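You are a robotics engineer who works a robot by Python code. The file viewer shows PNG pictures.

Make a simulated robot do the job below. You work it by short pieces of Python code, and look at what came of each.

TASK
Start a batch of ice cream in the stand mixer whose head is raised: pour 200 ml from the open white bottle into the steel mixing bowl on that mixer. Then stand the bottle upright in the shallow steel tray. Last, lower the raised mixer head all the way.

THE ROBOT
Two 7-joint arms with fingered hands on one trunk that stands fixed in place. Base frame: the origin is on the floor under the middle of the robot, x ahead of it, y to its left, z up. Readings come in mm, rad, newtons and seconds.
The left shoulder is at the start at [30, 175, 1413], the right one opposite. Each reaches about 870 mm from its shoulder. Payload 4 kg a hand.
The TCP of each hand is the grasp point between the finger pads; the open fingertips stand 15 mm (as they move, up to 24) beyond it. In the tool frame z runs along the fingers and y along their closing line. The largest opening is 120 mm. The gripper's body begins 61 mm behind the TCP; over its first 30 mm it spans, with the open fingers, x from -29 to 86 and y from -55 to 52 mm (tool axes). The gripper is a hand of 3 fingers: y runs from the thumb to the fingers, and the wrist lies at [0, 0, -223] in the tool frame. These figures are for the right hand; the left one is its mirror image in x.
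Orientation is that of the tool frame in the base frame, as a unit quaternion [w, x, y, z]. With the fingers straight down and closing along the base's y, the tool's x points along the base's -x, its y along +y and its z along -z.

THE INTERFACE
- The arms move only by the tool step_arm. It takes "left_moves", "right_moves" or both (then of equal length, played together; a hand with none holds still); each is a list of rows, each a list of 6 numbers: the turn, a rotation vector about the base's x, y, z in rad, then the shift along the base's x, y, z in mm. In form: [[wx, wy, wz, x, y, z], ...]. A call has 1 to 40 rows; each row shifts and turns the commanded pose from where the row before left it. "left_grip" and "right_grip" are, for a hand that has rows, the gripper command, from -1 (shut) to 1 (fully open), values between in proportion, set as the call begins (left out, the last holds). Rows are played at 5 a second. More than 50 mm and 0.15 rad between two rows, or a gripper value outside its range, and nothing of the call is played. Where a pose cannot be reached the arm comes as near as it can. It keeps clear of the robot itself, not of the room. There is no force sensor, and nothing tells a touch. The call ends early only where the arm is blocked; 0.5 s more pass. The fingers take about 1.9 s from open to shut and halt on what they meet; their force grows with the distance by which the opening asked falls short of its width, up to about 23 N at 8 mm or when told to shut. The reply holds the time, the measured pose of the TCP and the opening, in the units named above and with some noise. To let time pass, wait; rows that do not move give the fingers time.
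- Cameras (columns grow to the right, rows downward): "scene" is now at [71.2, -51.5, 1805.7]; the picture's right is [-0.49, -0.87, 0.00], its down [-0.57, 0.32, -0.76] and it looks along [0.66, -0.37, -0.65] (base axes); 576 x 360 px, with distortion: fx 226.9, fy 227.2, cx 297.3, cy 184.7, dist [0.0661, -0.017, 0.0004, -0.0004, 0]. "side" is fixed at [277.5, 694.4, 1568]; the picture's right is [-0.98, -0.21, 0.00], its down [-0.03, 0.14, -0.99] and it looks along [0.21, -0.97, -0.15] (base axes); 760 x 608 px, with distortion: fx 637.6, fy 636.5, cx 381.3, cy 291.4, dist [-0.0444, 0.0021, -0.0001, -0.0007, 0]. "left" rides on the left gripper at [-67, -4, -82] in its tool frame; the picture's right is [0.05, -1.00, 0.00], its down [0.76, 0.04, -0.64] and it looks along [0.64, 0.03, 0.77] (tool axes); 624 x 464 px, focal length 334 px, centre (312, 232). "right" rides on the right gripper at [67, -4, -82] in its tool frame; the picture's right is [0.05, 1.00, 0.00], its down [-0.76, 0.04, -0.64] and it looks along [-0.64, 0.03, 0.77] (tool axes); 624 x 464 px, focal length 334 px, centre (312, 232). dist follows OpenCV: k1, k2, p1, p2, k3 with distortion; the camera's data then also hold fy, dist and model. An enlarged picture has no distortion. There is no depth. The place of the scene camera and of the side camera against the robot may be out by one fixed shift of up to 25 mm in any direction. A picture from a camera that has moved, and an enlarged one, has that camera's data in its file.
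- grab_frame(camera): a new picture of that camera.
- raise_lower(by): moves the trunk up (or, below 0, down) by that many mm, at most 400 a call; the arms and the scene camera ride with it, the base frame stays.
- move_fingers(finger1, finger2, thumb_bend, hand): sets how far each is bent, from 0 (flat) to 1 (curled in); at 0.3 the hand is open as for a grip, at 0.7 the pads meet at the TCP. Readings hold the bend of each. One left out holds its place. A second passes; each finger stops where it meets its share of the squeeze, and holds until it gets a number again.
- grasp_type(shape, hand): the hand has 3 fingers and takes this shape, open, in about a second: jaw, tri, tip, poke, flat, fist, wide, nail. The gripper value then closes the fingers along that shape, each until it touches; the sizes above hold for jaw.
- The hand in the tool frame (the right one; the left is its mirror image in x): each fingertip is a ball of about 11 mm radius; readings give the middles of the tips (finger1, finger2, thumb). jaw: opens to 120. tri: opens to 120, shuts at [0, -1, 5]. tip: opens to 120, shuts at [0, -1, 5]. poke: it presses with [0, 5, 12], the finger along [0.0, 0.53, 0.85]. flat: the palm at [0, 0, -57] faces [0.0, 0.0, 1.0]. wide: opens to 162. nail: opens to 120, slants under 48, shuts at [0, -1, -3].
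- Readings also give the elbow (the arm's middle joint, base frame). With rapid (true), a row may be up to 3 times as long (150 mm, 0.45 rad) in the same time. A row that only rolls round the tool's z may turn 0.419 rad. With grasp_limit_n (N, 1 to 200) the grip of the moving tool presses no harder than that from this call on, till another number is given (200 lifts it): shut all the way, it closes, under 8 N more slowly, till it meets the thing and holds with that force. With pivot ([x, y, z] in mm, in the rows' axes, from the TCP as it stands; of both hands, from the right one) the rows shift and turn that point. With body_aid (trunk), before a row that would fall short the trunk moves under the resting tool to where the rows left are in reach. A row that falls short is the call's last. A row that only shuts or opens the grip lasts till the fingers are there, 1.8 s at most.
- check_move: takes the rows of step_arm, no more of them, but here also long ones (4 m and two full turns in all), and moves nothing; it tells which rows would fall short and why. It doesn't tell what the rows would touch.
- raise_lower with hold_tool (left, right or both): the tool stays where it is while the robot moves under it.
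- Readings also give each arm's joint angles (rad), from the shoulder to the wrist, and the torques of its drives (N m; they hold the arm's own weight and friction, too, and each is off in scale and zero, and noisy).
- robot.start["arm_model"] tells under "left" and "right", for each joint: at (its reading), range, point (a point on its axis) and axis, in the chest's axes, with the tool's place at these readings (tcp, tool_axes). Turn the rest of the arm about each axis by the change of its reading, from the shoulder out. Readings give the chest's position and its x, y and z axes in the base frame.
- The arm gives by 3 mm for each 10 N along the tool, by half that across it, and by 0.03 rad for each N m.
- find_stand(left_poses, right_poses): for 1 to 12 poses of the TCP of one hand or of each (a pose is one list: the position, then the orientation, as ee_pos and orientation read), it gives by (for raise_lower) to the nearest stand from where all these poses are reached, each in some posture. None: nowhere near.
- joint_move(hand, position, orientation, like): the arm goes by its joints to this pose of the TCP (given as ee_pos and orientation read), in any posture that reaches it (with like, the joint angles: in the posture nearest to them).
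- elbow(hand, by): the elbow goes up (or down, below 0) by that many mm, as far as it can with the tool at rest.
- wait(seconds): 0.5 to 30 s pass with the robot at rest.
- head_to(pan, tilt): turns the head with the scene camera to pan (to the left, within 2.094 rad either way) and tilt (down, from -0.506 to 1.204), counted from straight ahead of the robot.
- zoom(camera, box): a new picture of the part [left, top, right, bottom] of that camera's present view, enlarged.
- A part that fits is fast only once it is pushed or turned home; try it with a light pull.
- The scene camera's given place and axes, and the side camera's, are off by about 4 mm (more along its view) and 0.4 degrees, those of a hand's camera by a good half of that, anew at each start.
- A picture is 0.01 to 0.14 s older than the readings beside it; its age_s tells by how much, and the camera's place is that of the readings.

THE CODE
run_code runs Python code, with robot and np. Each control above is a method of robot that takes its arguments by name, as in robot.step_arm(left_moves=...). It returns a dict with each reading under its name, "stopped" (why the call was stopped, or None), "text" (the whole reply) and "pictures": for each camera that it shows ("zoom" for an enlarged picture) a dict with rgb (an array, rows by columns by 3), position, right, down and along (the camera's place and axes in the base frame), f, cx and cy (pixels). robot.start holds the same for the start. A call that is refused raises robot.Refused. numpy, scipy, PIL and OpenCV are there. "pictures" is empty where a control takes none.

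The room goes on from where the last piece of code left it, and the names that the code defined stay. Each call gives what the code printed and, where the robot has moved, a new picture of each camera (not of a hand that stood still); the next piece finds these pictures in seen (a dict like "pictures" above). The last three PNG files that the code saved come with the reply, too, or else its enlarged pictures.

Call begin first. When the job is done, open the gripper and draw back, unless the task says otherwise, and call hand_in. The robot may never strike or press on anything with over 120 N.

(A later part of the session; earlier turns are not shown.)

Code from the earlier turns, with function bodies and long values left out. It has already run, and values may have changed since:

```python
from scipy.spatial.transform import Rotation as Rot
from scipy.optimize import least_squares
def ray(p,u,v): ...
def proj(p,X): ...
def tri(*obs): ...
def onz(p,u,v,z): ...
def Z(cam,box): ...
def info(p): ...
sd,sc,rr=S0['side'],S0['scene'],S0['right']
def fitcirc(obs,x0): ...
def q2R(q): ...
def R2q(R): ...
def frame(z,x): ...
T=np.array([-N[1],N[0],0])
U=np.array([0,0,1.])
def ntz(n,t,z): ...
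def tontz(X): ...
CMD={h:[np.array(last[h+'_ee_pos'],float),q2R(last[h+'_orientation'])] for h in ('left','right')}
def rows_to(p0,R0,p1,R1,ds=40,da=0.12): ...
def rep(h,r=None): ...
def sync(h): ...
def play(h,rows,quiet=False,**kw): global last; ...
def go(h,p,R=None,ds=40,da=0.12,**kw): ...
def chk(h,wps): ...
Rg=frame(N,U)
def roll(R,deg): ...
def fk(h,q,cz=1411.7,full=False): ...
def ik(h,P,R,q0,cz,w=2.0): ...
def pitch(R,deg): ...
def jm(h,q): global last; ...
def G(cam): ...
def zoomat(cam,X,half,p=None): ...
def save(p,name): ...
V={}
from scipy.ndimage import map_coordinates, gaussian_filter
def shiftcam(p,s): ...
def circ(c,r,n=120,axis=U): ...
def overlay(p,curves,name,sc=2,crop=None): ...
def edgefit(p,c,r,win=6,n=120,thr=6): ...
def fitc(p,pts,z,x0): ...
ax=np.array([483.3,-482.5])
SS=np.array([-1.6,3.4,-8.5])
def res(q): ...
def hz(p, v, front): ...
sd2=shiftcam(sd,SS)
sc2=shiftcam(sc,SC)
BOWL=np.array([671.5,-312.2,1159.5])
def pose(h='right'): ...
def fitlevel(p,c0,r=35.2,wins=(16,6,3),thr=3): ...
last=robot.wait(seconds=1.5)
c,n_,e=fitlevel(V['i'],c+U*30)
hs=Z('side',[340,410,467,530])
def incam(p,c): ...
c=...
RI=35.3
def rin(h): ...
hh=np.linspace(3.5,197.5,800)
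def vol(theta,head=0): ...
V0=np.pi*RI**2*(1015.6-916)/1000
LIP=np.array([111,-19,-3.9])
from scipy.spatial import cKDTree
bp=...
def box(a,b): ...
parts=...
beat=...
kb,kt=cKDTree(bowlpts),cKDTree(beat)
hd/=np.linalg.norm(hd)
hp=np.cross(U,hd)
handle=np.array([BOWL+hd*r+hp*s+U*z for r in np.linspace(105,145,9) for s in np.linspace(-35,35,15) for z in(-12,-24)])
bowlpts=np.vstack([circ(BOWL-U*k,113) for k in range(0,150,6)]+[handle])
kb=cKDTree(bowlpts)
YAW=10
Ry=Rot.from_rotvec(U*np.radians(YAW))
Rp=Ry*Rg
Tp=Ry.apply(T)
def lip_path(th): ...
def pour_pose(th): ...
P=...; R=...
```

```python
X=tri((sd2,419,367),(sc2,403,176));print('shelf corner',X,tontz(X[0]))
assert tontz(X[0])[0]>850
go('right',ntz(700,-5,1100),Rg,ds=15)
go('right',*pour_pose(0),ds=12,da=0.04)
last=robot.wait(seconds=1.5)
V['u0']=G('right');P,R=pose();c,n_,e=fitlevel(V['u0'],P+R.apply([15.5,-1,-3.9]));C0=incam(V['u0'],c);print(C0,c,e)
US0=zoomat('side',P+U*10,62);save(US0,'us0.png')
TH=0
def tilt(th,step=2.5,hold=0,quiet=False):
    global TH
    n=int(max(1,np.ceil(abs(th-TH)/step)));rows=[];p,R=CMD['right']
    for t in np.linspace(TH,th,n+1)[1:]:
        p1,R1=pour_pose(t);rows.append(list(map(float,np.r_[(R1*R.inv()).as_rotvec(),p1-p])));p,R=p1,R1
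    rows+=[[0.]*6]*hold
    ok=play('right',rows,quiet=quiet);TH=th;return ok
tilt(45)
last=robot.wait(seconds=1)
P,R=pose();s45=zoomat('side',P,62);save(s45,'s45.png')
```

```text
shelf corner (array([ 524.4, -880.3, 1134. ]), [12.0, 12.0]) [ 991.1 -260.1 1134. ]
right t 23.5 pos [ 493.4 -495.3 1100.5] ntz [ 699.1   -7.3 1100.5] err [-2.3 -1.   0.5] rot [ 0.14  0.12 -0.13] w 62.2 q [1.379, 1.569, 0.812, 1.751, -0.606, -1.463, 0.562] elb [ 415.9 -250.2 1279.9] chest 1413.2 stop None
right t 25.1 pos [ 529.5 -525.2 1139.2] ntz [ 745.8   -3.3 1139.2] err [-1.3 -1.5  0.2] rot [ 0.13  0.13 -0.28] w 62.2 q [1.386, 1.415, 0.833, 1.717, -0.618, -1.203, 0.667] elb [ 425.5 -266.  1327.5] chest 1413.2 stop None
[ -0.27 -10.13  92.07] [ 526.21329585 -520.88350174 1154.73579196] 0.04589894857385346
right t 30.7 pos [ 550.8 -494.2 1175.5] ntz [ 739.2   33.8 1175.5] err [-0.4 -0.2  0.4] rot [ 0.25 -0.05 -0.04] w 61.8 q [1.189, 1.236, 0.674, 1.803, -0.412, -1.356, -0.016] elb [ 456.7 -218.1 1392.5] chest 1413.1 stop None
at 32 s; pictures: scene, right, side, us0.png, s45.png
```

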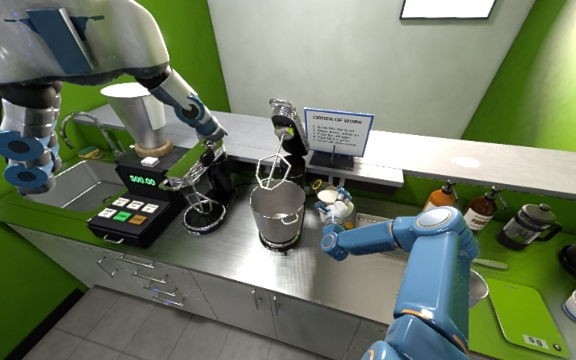

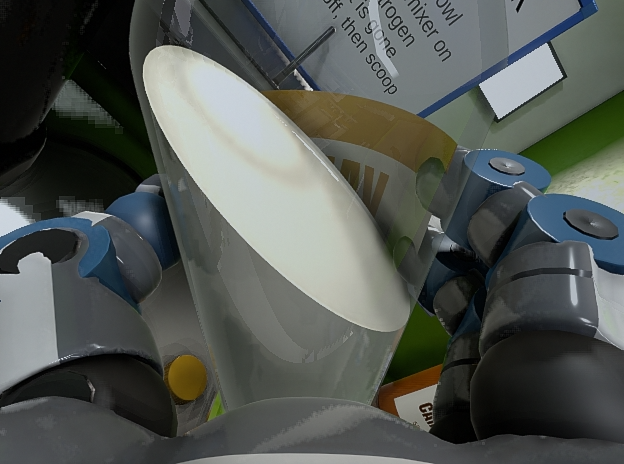

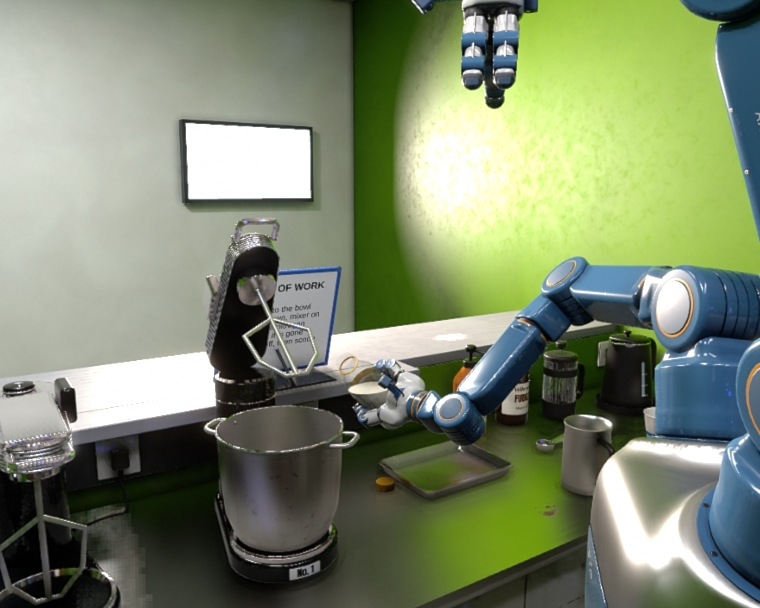

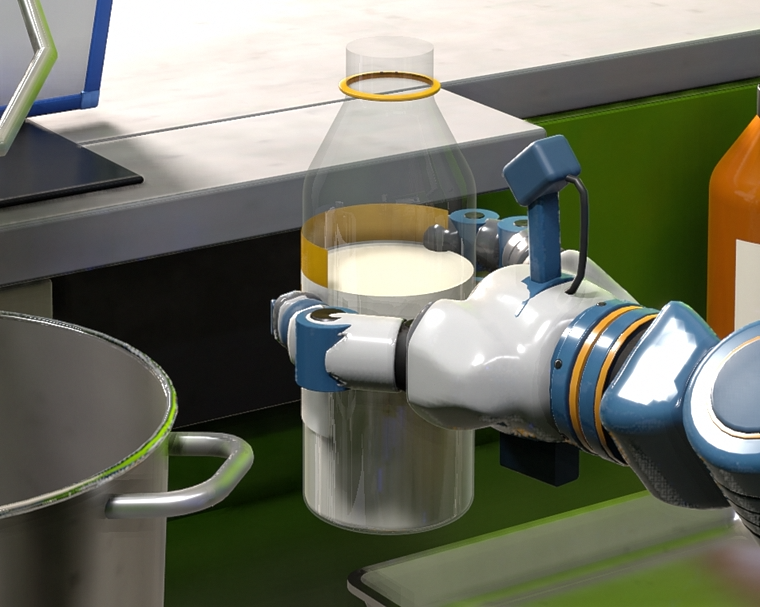

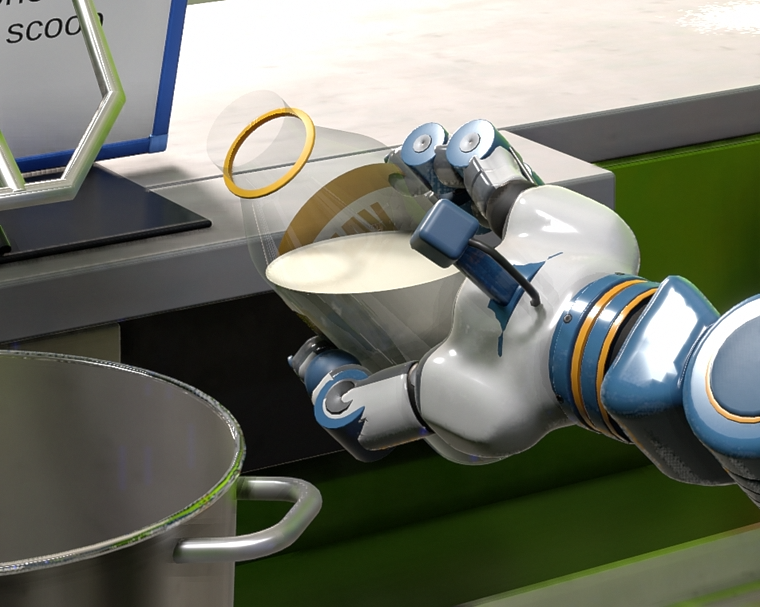

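```python
def camR(p): return np.stack([p['right'],p['down'],p['along']],1)
AXC=camR(V['u0']).T@U;H0=103.1
def bottle(p):
    M=camR(p);a=M@AXC;a/=np.linalg.norm(a);return np.array(p['position'])+M@C0-a*H0,a
def volz(b,a,z):
    st=max(1e-4,np.sqrt(1-a[2]**2));r=rin(hh);s=np.clip((b[2]+hh*a[2]-z)/st/r,-1,1)
    return np.trapezoid(r*r*(np.arccos(s)-s*np.sqrt(1-s*s)),hh)/1000
from scipy.optimize import brentq
def levz(b,a,v): return brentq(lambda z:volz(b,a,z)-v,b[2]-60,b[2]+250)
def outline(b,a,z,n=100):
    e1=U-a*a[2];st=np.linalg.norm(e1);e1/=st;e2=np.cross(a,e1);out=[[],[]]
    for h in np.linspace(3.5,197.5,n):
        y=(z-b[2]-h*a[2])/st;r=rin(h)
        if abs(y)<r:
            w=np.sqrt(r*r-y*y);out[0].append(b+a*h+e1*y+e2*w);out[1].append(b+a*h+e1*y-e2*w)
    return [np.array(o) for o in out]
def look(v,tag=''):
    p=G('right');b,a=bottle(p);z=levz(b,a,v);P,R=pose()
    s=shiftcam(zoomat('side',b+a*140-U*20,62),SS)
    cur=outline(b,a,z)+[circ(b+a*197.5,18.4,40,a),circ(b+a*181,21,40,a)]
    lip=b+a*197.5-17.6*(U-a*a[2])/np.linalg.norm(U-a*a[2])
    print('tilt',np.degrees(np.arccos(a[2])).round(2),'lip',tontz(lip),'level-lip',round(z-lip[2],1))
    overlay(p,cur,'h'+tag+'.png',2);overlay(s,cur,'s'+tag+'.png',1)
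    return p,s
tilt(68,step=1.5);last=robot.wait(seconds=1)
L68=look(V0)
```

```text
right t 35.2 pos [ 577.5 -458.9 1202.8] ntz [ 733.5   77.6 1202.8] err [ 1.2 -1.4 -0.8] rot [-0.03  0.17 -0.12] w 61.7 q [1.023, 1.162, 0.609, 1.834, -0.253, -1.431, -0.398] elb [ 471.6 -175.  1423.2] chest 1413.0 stop None
tilt 67.92 lip [ 708.3  183.7 1228. ] level-lip -17.9
at 36 s; pictures: scene, right, side, h.png, s.png
```

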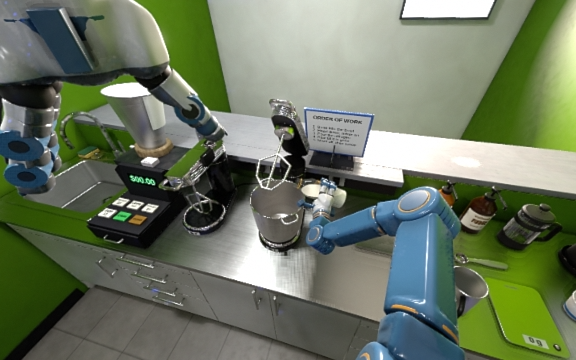

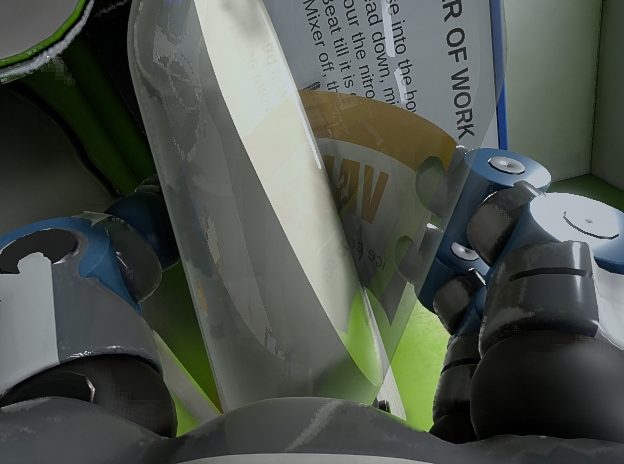

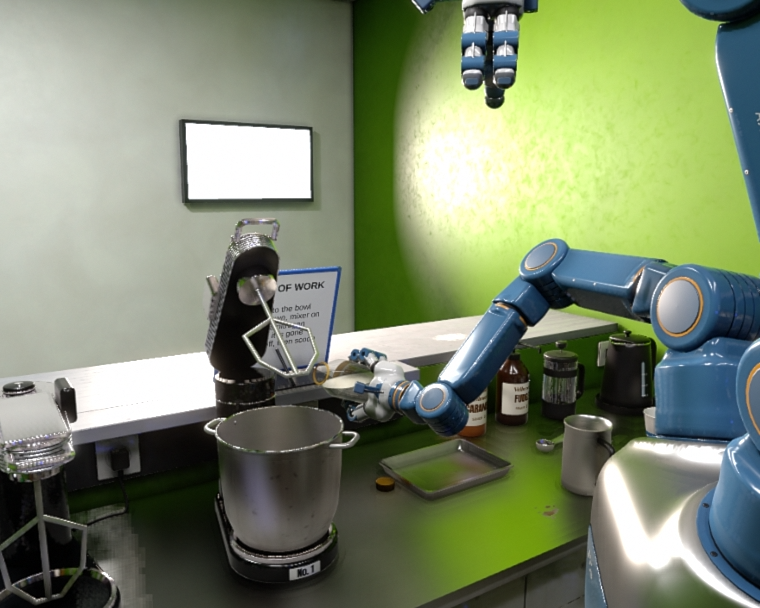

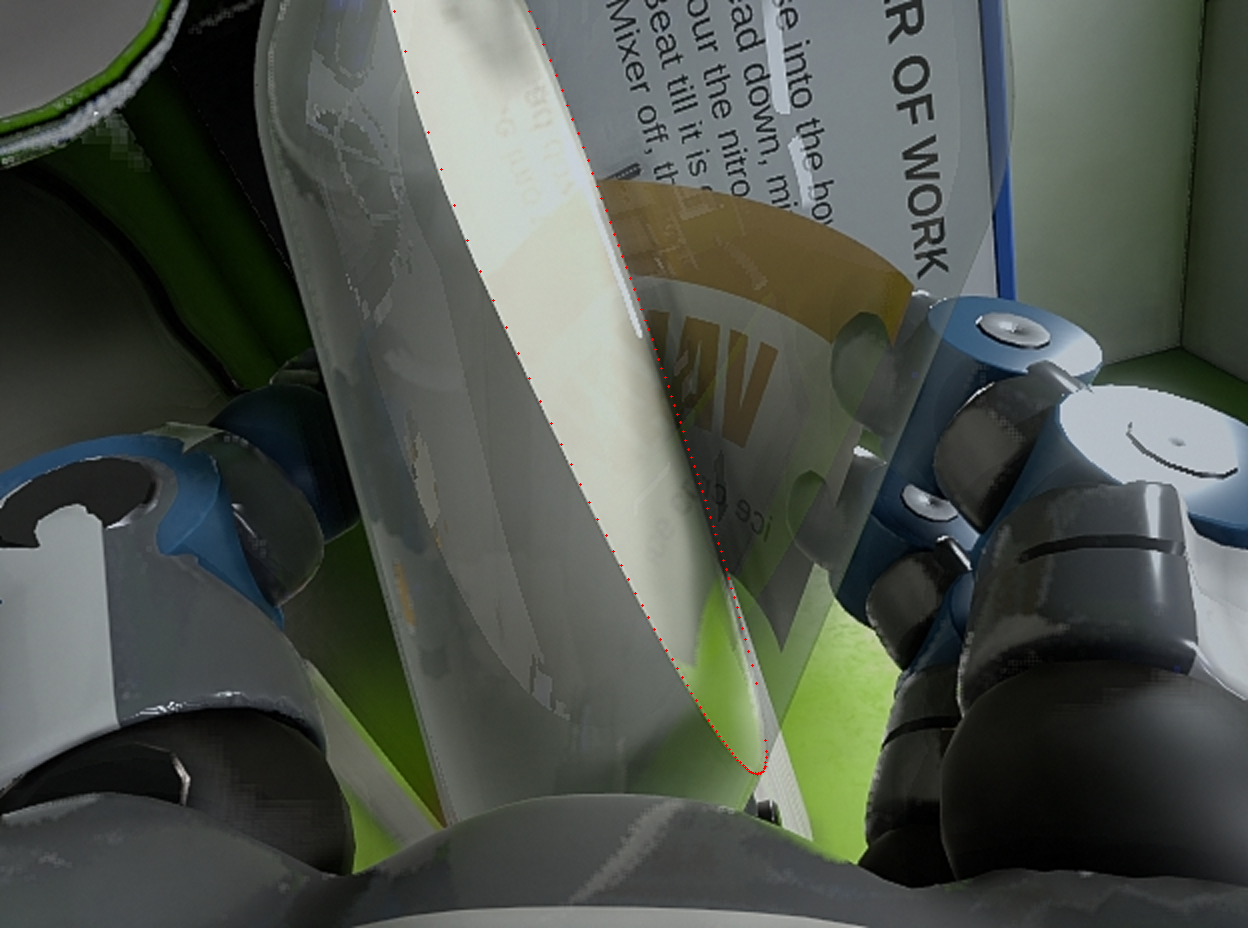

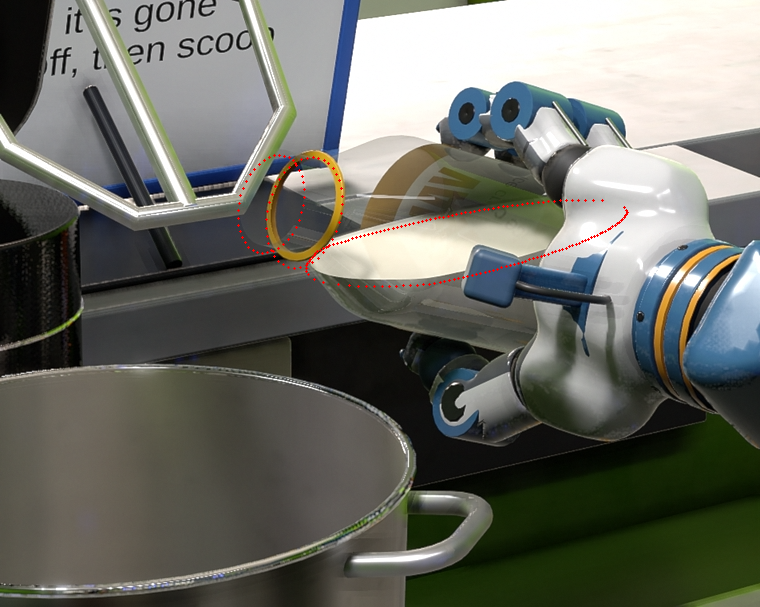

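```python
def measure(p,v0,span=60,verbose=False):
    b,a=bottle(p);g=gaussian_filter(p['rgb'].astype(float).mean(2),0.8)
    z0=levz(b,a,v0);best=[]
    zs_=np.arange(z0-6,z0+6,0.05)
    e1=U-a*a[2];st=np.linalg.norm(e1);e1/=st;e2=np.cross(a,e1)
    if (np.array(p['position'])-b)@e2<0:e2=-e2
    h=np.linspace(92,145,40);r=rin(h)-0.1;prof=[]
    for z in zs_:
        y=(z-b[2]-h*a[2])/st;w=np.sqrt(np.maximum(r*r-y*y,0))
        uv=proj(p,b+np.outer(h,a)+np.outer(y,e1)+np.outer(w,e2))
        ok=(uv[:,1]>3)&(uv[:,1]<390)
        prof.append(np.where(ok,map_coordinates(g,[uv[:,1],uv[:,0]],order=1),np.nan))
    prof=np.array(prof);d=np.nanmean(np.gradient(prof,axis=0),1);i=np.nanargmax(d)
    z=zs_[i];lip=b+a*197.5-17.6*e1
    return dict(v=round(volz(b,a,z),1),tilt=round(float(np.degrees(np.arccos(a[2]))),2),head=round(float(z-lip[2]),2),q=round(float(d[i]),1))
print('at 68',measure(L68[0],V0))
tilt(76,step=0.8);last=robot.wait(seconds=.5);print(measure(G('right'),V0))
tilt(82.5,step=0.45)
box_=[230,330,400,466]
st1=Z('side',box_);save(st1,'st1.png')
for k in range(5):
    p=G('right');print(last['clock'],measure(p,300 if k else 320));last=robot.wait(seconds=.6)
st2=Z('side',box_);save(st2,'st2.png')
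```

```text
at 68 {'v': np.float64(388.1), 'tilt': 67.92, 'head': -18.07, 'q': 10.3}
right t 38.6 pos [ 583.2 -447.8 1209.6] ntz [ 729.8   89.6 1209.6] err [ 0.4  0.3 -1. ] rot [-0.02 -0.14 -0.14] w 61.4 q [0.967, 1.136, 0.576, 1.841, -0.206, -1.454, -0.515] elb [ 473.2 -162.4 1434.7] chest 1413.0 stop None
{'v': np.float64(389.9), 'tilt': 75.86, 'head': -2.87, 'q': 4.7}
right t 42.4 pos [ 584.4 -446.5 1216.1] ntz [ 729.8   91.3 1216.1] err [ 0.7  0.3 -0.3] rot [ 0.3  -0.03 -0.24] w 61.4 q [0.937, 1.105, 0.548, 1.852, -0.169, -1.452, -0.6] elb [ 470.3 -154.6 1442. ] chest 1413.1 stop None
42.4 {'v': np.float64(371.3), 'tilt': 82.13, 'head': 7.34, 'q': 1.5}
43.8 {'v': np.float64(360.0), 'tilt': 82.13, 'head': 6.4, 'q': 2.0}
44.6 {'v': np.float64(356.4), 'tilt': 82.13, 'head': 6.09, 'q': 4.0}
45.5 {'v': np.float64(353.5), 'tilt': 82.13, 'head': 5.85, 'q': 3.7}
46.3 {'v': np.float64(349.9), 'tilt': 82.13, 'head': 5.54, 'q': 4.0}
at 47 s; pictures: scene, right, side, st1.png, st2.png
```

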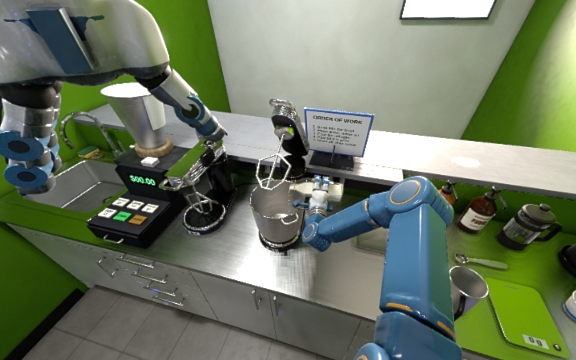

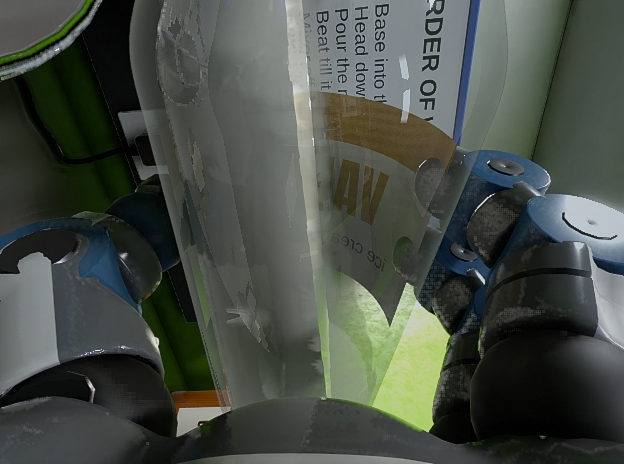

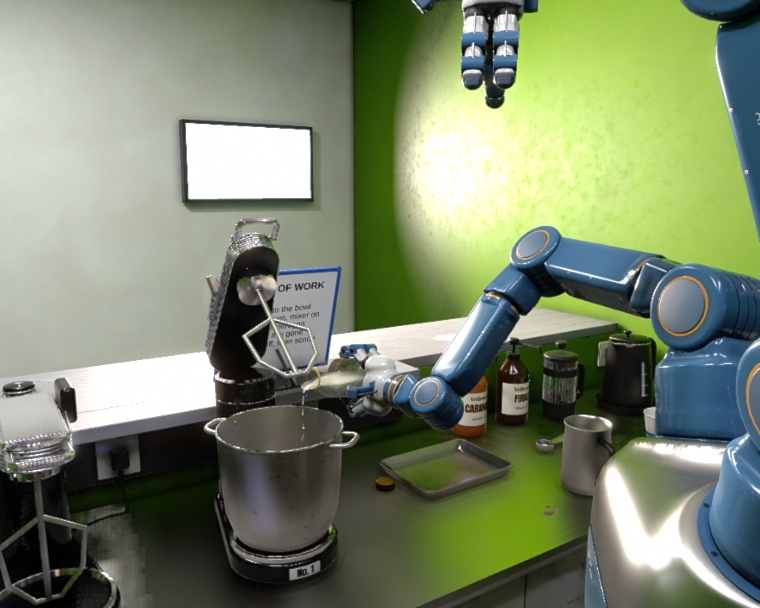

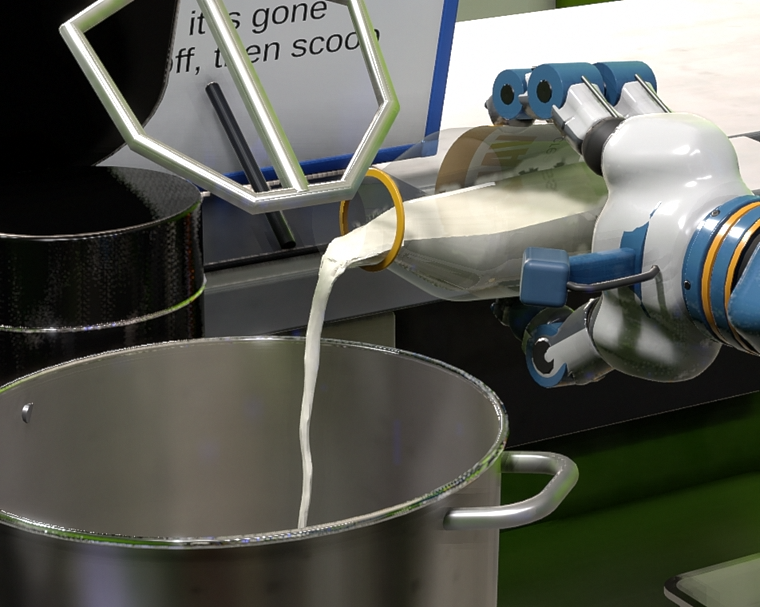

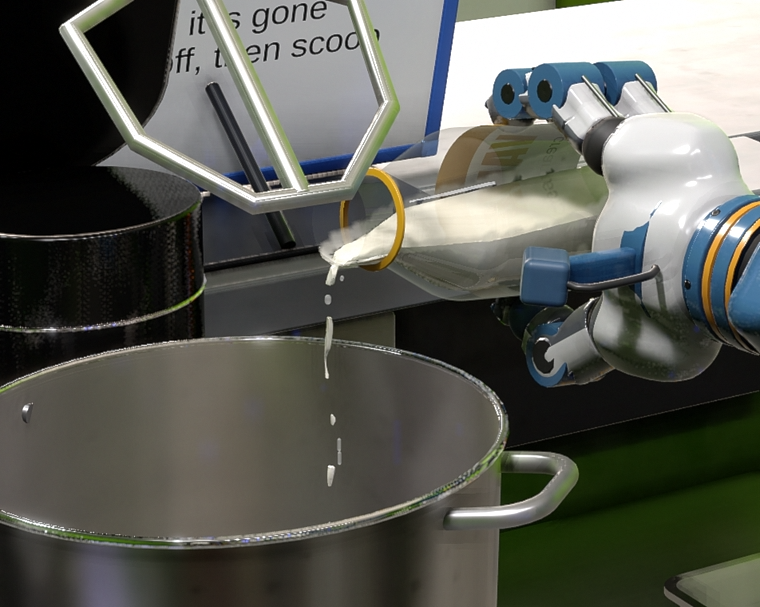

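```python
v=340;log=[];lastv=None
for k in range(24):
    p=G('right');m=measure(p,v);t=last['clock'];print(t,round(TH,2),m);log.append((t,TH,m))
    if m['q']<0.8 or m['v']>v+25: print('unsure');break
    v=m['v']
    if v<=219: break
    want=8.3 if v>250 else 7.3
    th=brentq(lambda x:vol(x,want)-(v-8),70,100)+0.3
    th=float(np.clip(th,TH,min(TH+1.3,89.3)))
    tilt(th,step=0.7,quiet=True)
    if k==6: save(Z('side',box_),'st1.png')
    v-=8
tilt(TH-6,step=2,quiet=True)
tilt(76,step=1.5,hold=5)
p=G('right');print(measure(p,v-10));save(Z('side',box_),'st2.png')
```

```text
47.2 82.5 {'v': np.float64(338.2), 'tilt': 82.13, 'head': 4.56, 'q': 5.2}
52.4 83.8 {'v': np.float64(332.6), 'tilt': 83.78, 'head': 7.21, 'q': 3.5}
53.6 85.01 {'v': np.float64(327.6), 'tilt': 84.97, 'head': 9.03, 'q': 2.4}
54.1 85.23 {'v': np.float64(314.1), 'tilt': 84.94, 'head': 7.87, 'q': 3.9}
54.9 85.82 {'v': np.float64(304.3), 'tilt': 85.7, 'head': 8.47, 'q': 3.8}
55.8 86.25 {'v': np.float64(306.0), 'tilt': 86.12, 'head': 9.41, 'q': 3.3}
56.3 86.25 {'v': np.float64(287.1), 'tilt': 86.12, 'head': 7.85, 'q': 4.4}
57.2 87.01 {'v': np.float64(280.9), 'tilt': 86.54, 'head': 8.13, 'q': 3.6}
58.3 87.28 {'v': np.float64(268.7), 'tilt': 87.03, 'head': 8.04, 'q': 5.3}
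58.9 87.82 {'v': np.float64(257.1), 'tilt': 87.54, 'head': 8.03, 'q': 5.4}
59.6 88.34 {'v': np.float64(245.5), 'tilt': 88.07, 'head': 8.07, 'q': 5.5}
60.1 88.34 {'v': np.float64(247.7), 'tilt': 88.07, 'head': 8.25, 'q': 3.0}
60.6 88.34 {'v': np.float64(239.1), 'tilt': 88.07, 'head': 7.53, 'q': 5.1}
61.3 88.61 {'v': np.float64(235.9), 'tilt': 88.48, 'head': 8.01, 'q': 6.8}
62.0 88.75 {'v': np.float64(233.2), 'tilt': 88.48, 'head': 7.8, 'q': 7.0}
62.5 88.87 {'v': np.float64(223.4), 'tilt': 88.48, 'head': 6.97, 'q': 6.5}
63.1 89.3 {'v': np.float64(225.4), 'tilt': 88.92, 'head': 7.98, 'q': 7.0}
63.6 89.3 {'v': np.float64(214.5), 'tilt': 88.91, 'head': 7.02, 'q': 4.6}
right t 66.9 pos [ 583.2 -448.6 1211. ] ntz [ 730.4   89.  1211. ] err [ 0.4 -0.5  0.4] rot [-0.22  0.21 -0.05] w 61.3 q [0.97, 1.14, 0.578, 1.838, -0.209, -1.447, -0.52] elb [ 473.3 -159.1 1435.1] chest 1414.9 stop None
{'v': np.float64(209.9), 'tilt': 76.2, 'head': -19.21, 'q': 4.9}
at 67 s; pictures: scene, right, side, st1.png, st2.png
```

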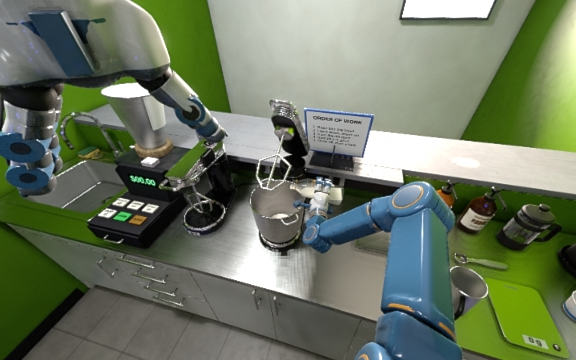

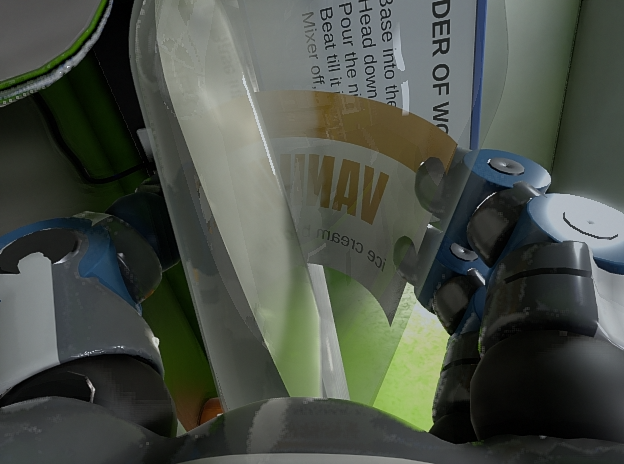

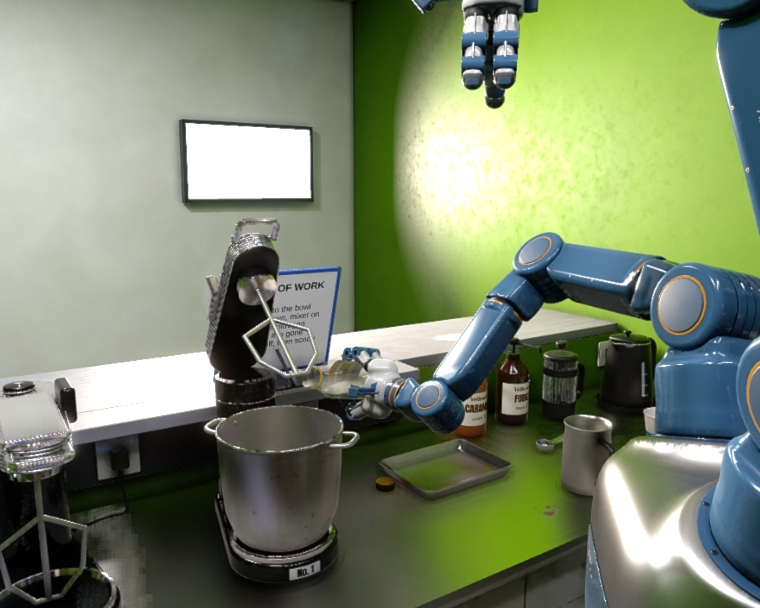

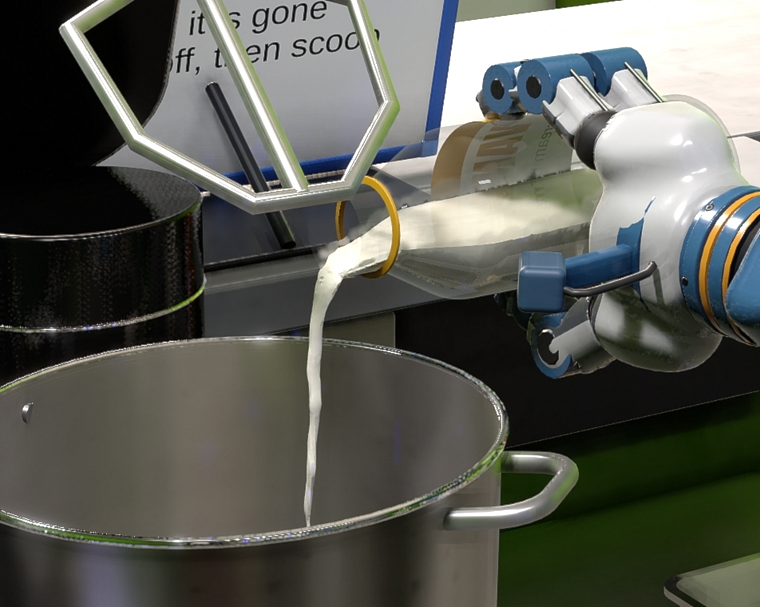

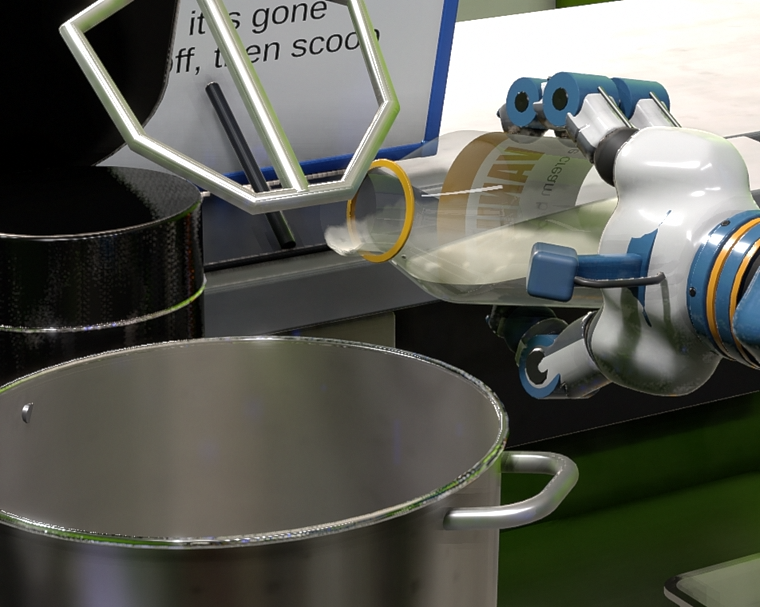

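```python
last=robot.wait(seconds=2)
print(measure(G('right'),210))
tilt(60,step=2,hold=3);print(measure(G('right'),210))
tilt(0,step=2.5);last=robot.wait(seconds=2.5);rep('left')
def upright(v,tag):
    p=G('right');b,a=bottle(p);h0=3.5+v*1000/(np.pi*RI**2)
    c,n_,e=fitlevel(p,b+a*h0,wins=(8,4,3),thr=2);h=(c-b)@a
    print('hand: level h',round(h,2),'off axis',(c-b-a*h).round(2),n_,round(e,3),'poured',round((H0-h)*np.pi*RI**2/1000,1))
    s=zoomat('side',pose()[0]+U*10,62)
    overlay(p,[circ(c,35.2)],'h'+tag+'.png',2);save(s,'s'+tag+'.png');return p,s
U1=upright(210,'u1')
```

```text
{'v': np.float64(210.0), 'tilt': 76.2, 'head': -19.2, 'q': 6.1}
right t 71.2 pos [ 566.2 -473.6 1196.8] ntz [ 735.8   59.2 1196.8] err [ 0.1 -1.3  1.8] rot [ 0.08  0.15 -0.06] w 61.3 q [1.082, 1.178, 0.627, 1.831, -0.305, -1.405, -0.262] elb [ 466.7 -191.1 1414.2] chest 1414.9 stop None
{'v': np.float64(211.9), 'tilt': 59.96, 'head': -54.82, 'q': 1.2}
right t 76.3 pos [ 528.9 -523.3 1140.6] ntz [ 744.    -2.4 1140.6] err [-1.9  0.4  1.6] rot [-0.18  0.23  0.03] w 61.3 q [1.391, 1.422, 0.838, 1.714, -0.63, -1.194, 0.663] elb [ 424.  -266.5 1323.9] chest 1413.4 stop None
left t 78.8 pos [ 309.5  -21.7 1675.6] ntz [ 235.9  201.5 1675.6] err [ 1.  -0.2  1.6] rot [0. 0. 0.] w 120.1 q [-1.148, 0.382, -0.407, 1.028, -0.115, 1.998, 2.286] elb [ -27.   179.8 1738.2] chest 1413.5 stop None
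hand: level h 56.4 off axis [ 0.42 -0.25  0.  ] 114 0.09 poured 182.8
at 79 s; pictures: scene, right, side, hu1.png, su1.png
```

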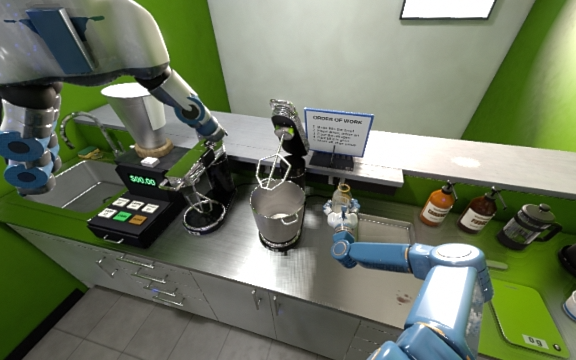

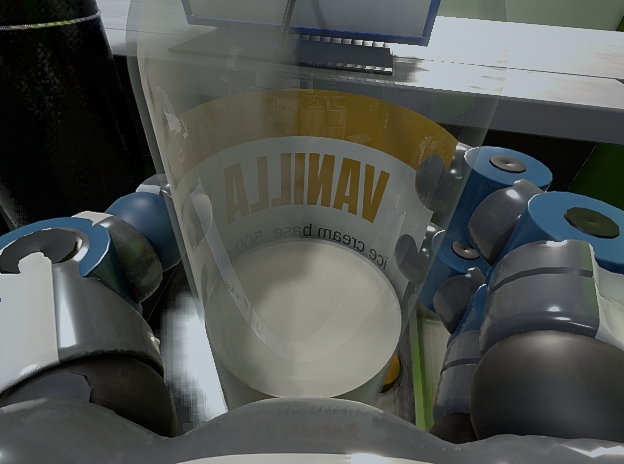

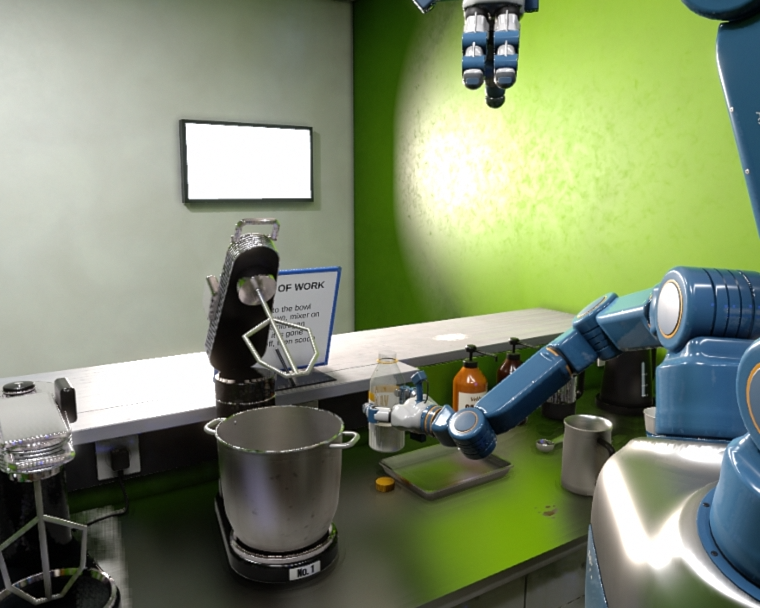

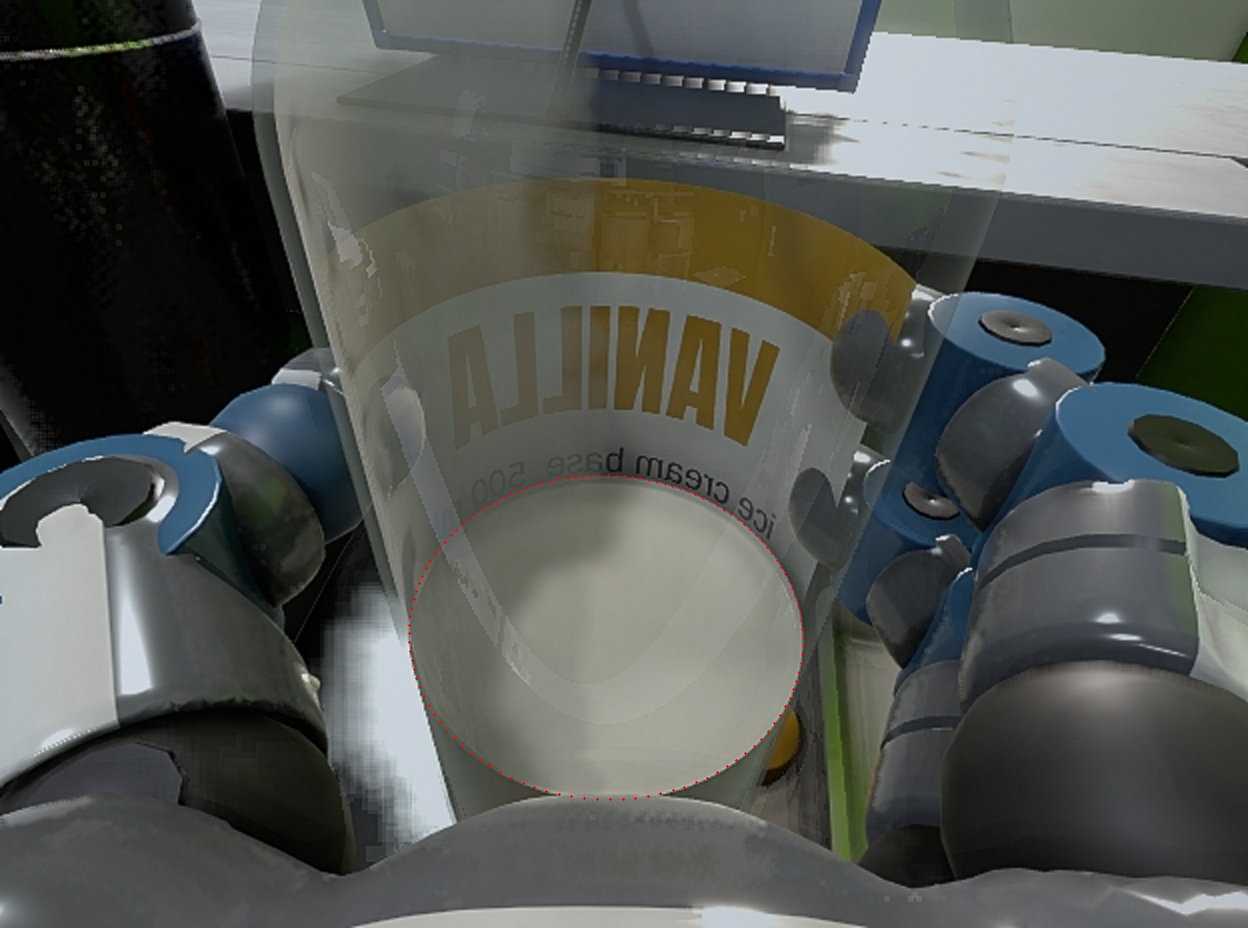

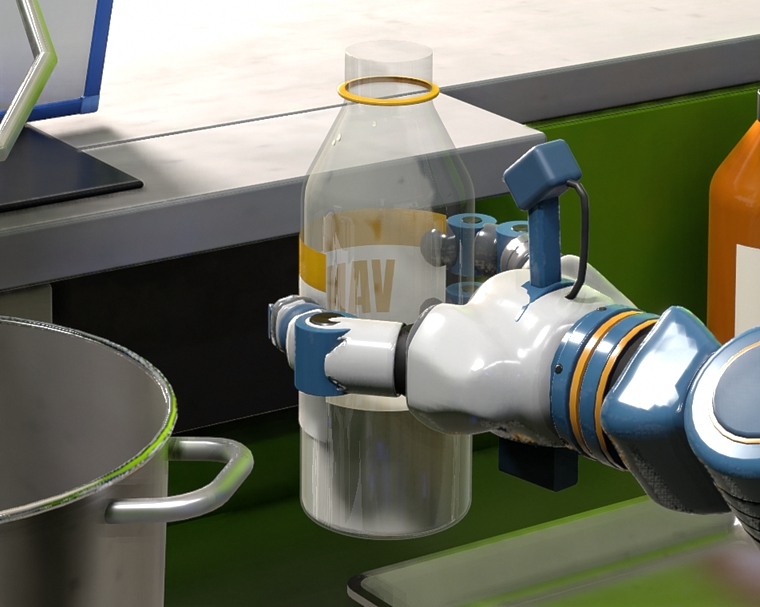

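```python
tilt(76,step=2,hold=3,quiet=True);print(measure(G('right'),210))
tilt(86,step=1.0,hold=2,quiet=True);print(measure(G('right'),210))
tilt(89.2,step=0.55,quiet=True)
v=208;t0=last['clock'];hist=[]
for k in range(22):
    r=robot.grab_frame(camera='right');p=r['pictures']['right'];m=measure(p,v);print(r.get('clock'),round(TH,2),m)
    hist.append(m['v']);v=np.mean(hist[-2:])
    if m['q']<0.8 or v<=196.5: break
    if m['head']<5.9 and TH<90.2: tilt(TH+0.4,quiet=True)
    elif k%2==1: last=robot.wait(seconds=0.5)
tilt(TH-6,step=2,quiet=True)
tilt(76,step=1.5,hold=10)
p=G('right');print(measure(p,192));save(Z('side',box_),'st2.png')
```

```text
{'v': np.float64(206.6), 'tilt': 75.89, 'head': -20.21, 'q': 9.2}
{'v': np.float64(217.4), 'tilt': 85.69, 'head': 1.13, 'q': 8.5}
None 89.2 {'v': np.float64(208.6), 'tilt': 88.97, 'head': 6.63, 'q': 8.6}
None 89.2 {'v': np.float64(220.9), 'tilt': 88.96, 'head': 7.66, 'q': 9.2}
None 89.2 {'v': np.float64(209.5), 'tilt': 88.92, 'head': 6.62, 'q': 9.2}
None 89.2 {'v': np.float64(208.8), 'tilt': 88.92, 'head': 6.55, 'q': 9.1}
None 89.2 {'v': np.float64(208.6), 'tilt': 88.92, 'head': 6.54, 'q': 9.3}
None 89.2 {'v': np.float64(207.0), 'tilt': 88.92, 'head': 6.4, 'q': 7.3}
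None 89.2 {'v': np.float64(206.1), 'tilt': 88.92, 'head': 6.32, 'q': 7.6}
None 89.2 {'v': np.float64(205.4), 'tilt': 88.92, 'head': 6.27, 'q': 8.0}
None 89.2 {'v': np.float64(200.5), 'tilt': 88.92, 'head': 5.85, 'q': 4.3}
None 89.6 {'v': np.float64(196.0), 'tilt': 89.35, 'head': 6.25, 'q': 8.9}
None 89.6 {'v': np.float64(197.1), 'tilt': 89.32, 'head': 6.31, 'q': 8.7}
None 89.6 {'v': np.float64(197.1), 'tilt': 89.32, 'head': 6.31, 'q': 8.2}
None 89.6 {'v': np.float64(194.2), 'tilt': 89.32, 'head': 6.06, 'q': 6.6}
right t 101.9 pos [ 584.2 -447.8 1211. ] ntz [ 730.5   90.3 1211. ] err [1.4 0.3 0.4] rot [-0.01 -0.05  0.12] w 61.3 q [0.965, 1.129, 0.572, 1.841, -0.206, -1.443, -0.511] elb [ 472.6 -159.3 1435.4] chest 1412.1 stop None
{'v': np.float64(187.2), 'tilt': 75.89, 'head': -22.21, 'q': 4.4}
at 102 s; pictures: scene, right, side, st2.png
```

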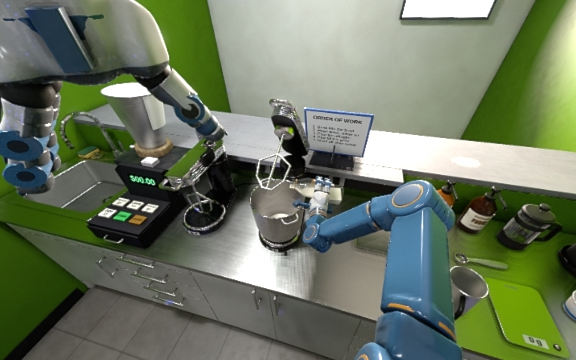

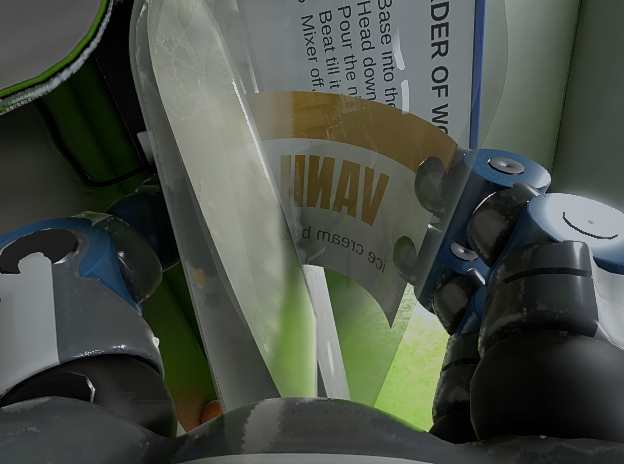

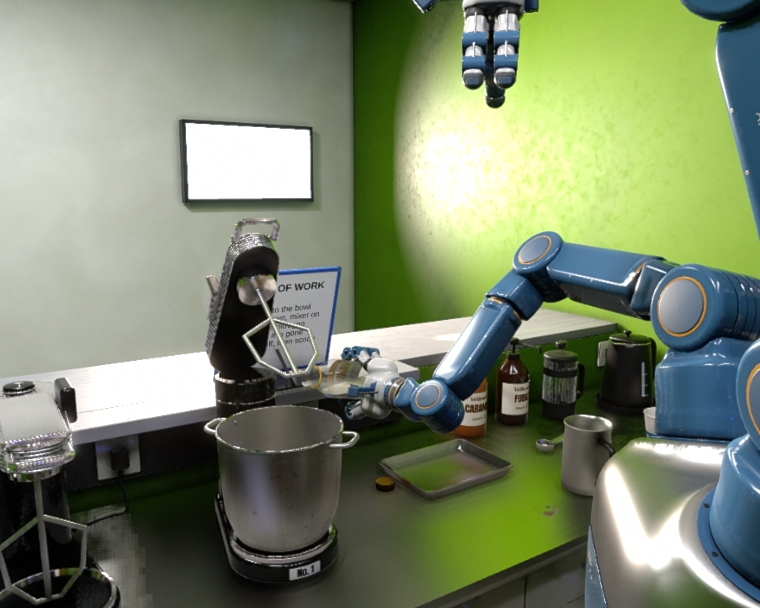

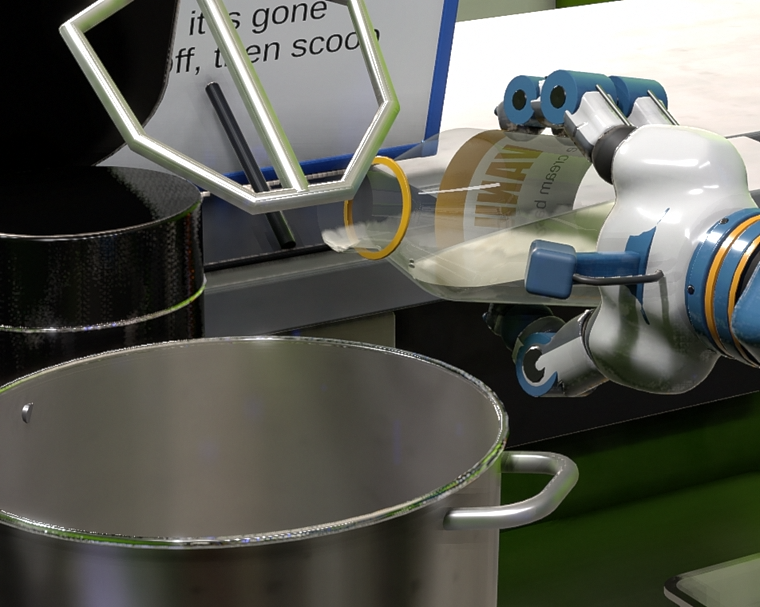

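```python
last=robot.wait(seconds=1.5);print(measure(G('right'),188))
tilt(60,step=2,hold=3,quiet=True)
tilt(0,step=2.5);last=robot.wait(seconds=2.5)
U2=upright(188,'u2')
va,vc=V['a'],V['c']
for nm,ob in [('near-left',((rr,196,92),(va,425,15),(vc,292,252))),('far-left',((rr,150,143),(va,548,16),(vc,298,128))),('far-right',((rr,48,65),(va,488,163),(vc,471,136))),('near-right',((rr,85,-4),(va,400,163)))]:
    X=tri(*ob);print(nm,X,tontz(X[0]))
X=tri((va,340,233),(sd2,587,423));print('pitcher',X,tontz(X[0]))
```

```text
{'v': np.float64(187.0), 'tilt': 75.89, 'head': -22.22, 'q': 4.8}
right t 110.9 pos [ 531.5 -524.6 1138.2] ntz [ 746.8   -1.5 1138.2] err [ 0.7 -0.9 -0.8] rot [ 0.03 -0.18 -0.28] w 61.3 q [1.386, 1.426, 0.84, 1.712, -0.625, -1.204, 0.665] elb [ 424.5 -266.6 1325.4] chest 1412.2 stop None
hand: level h 49.6 off axis [0.29 0.23 0.  ] 100 0.125 poured 209.4
near-left (array([ 449.9, -560. ,  920.8]), [0.6, 4.5, 4.3]) [713.4 -83.9 920.8]
far-left (array([ 588.2, -695.5,  937.4]), [7.0, 7.1, 4.2]) [907.  -83.6 937.4]
far-right (array([ 405.7, -875.2,  945.7]), [5.3, 1.9, 3.6]) [ 902.9 -339.7  945.7]
near-right (array([ 269.5, -754.2,  925.8]), [1.3, 1.3]) [ 720.9 -348.9  925.8]
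pitcher (array([ 114.8, -710.2, 1064.3]), [2.6, 2.6]) [ 579.8 -425.9 1064.3]
at 113 s; pictures: scene, right, side, hu2.png, su2.png
```

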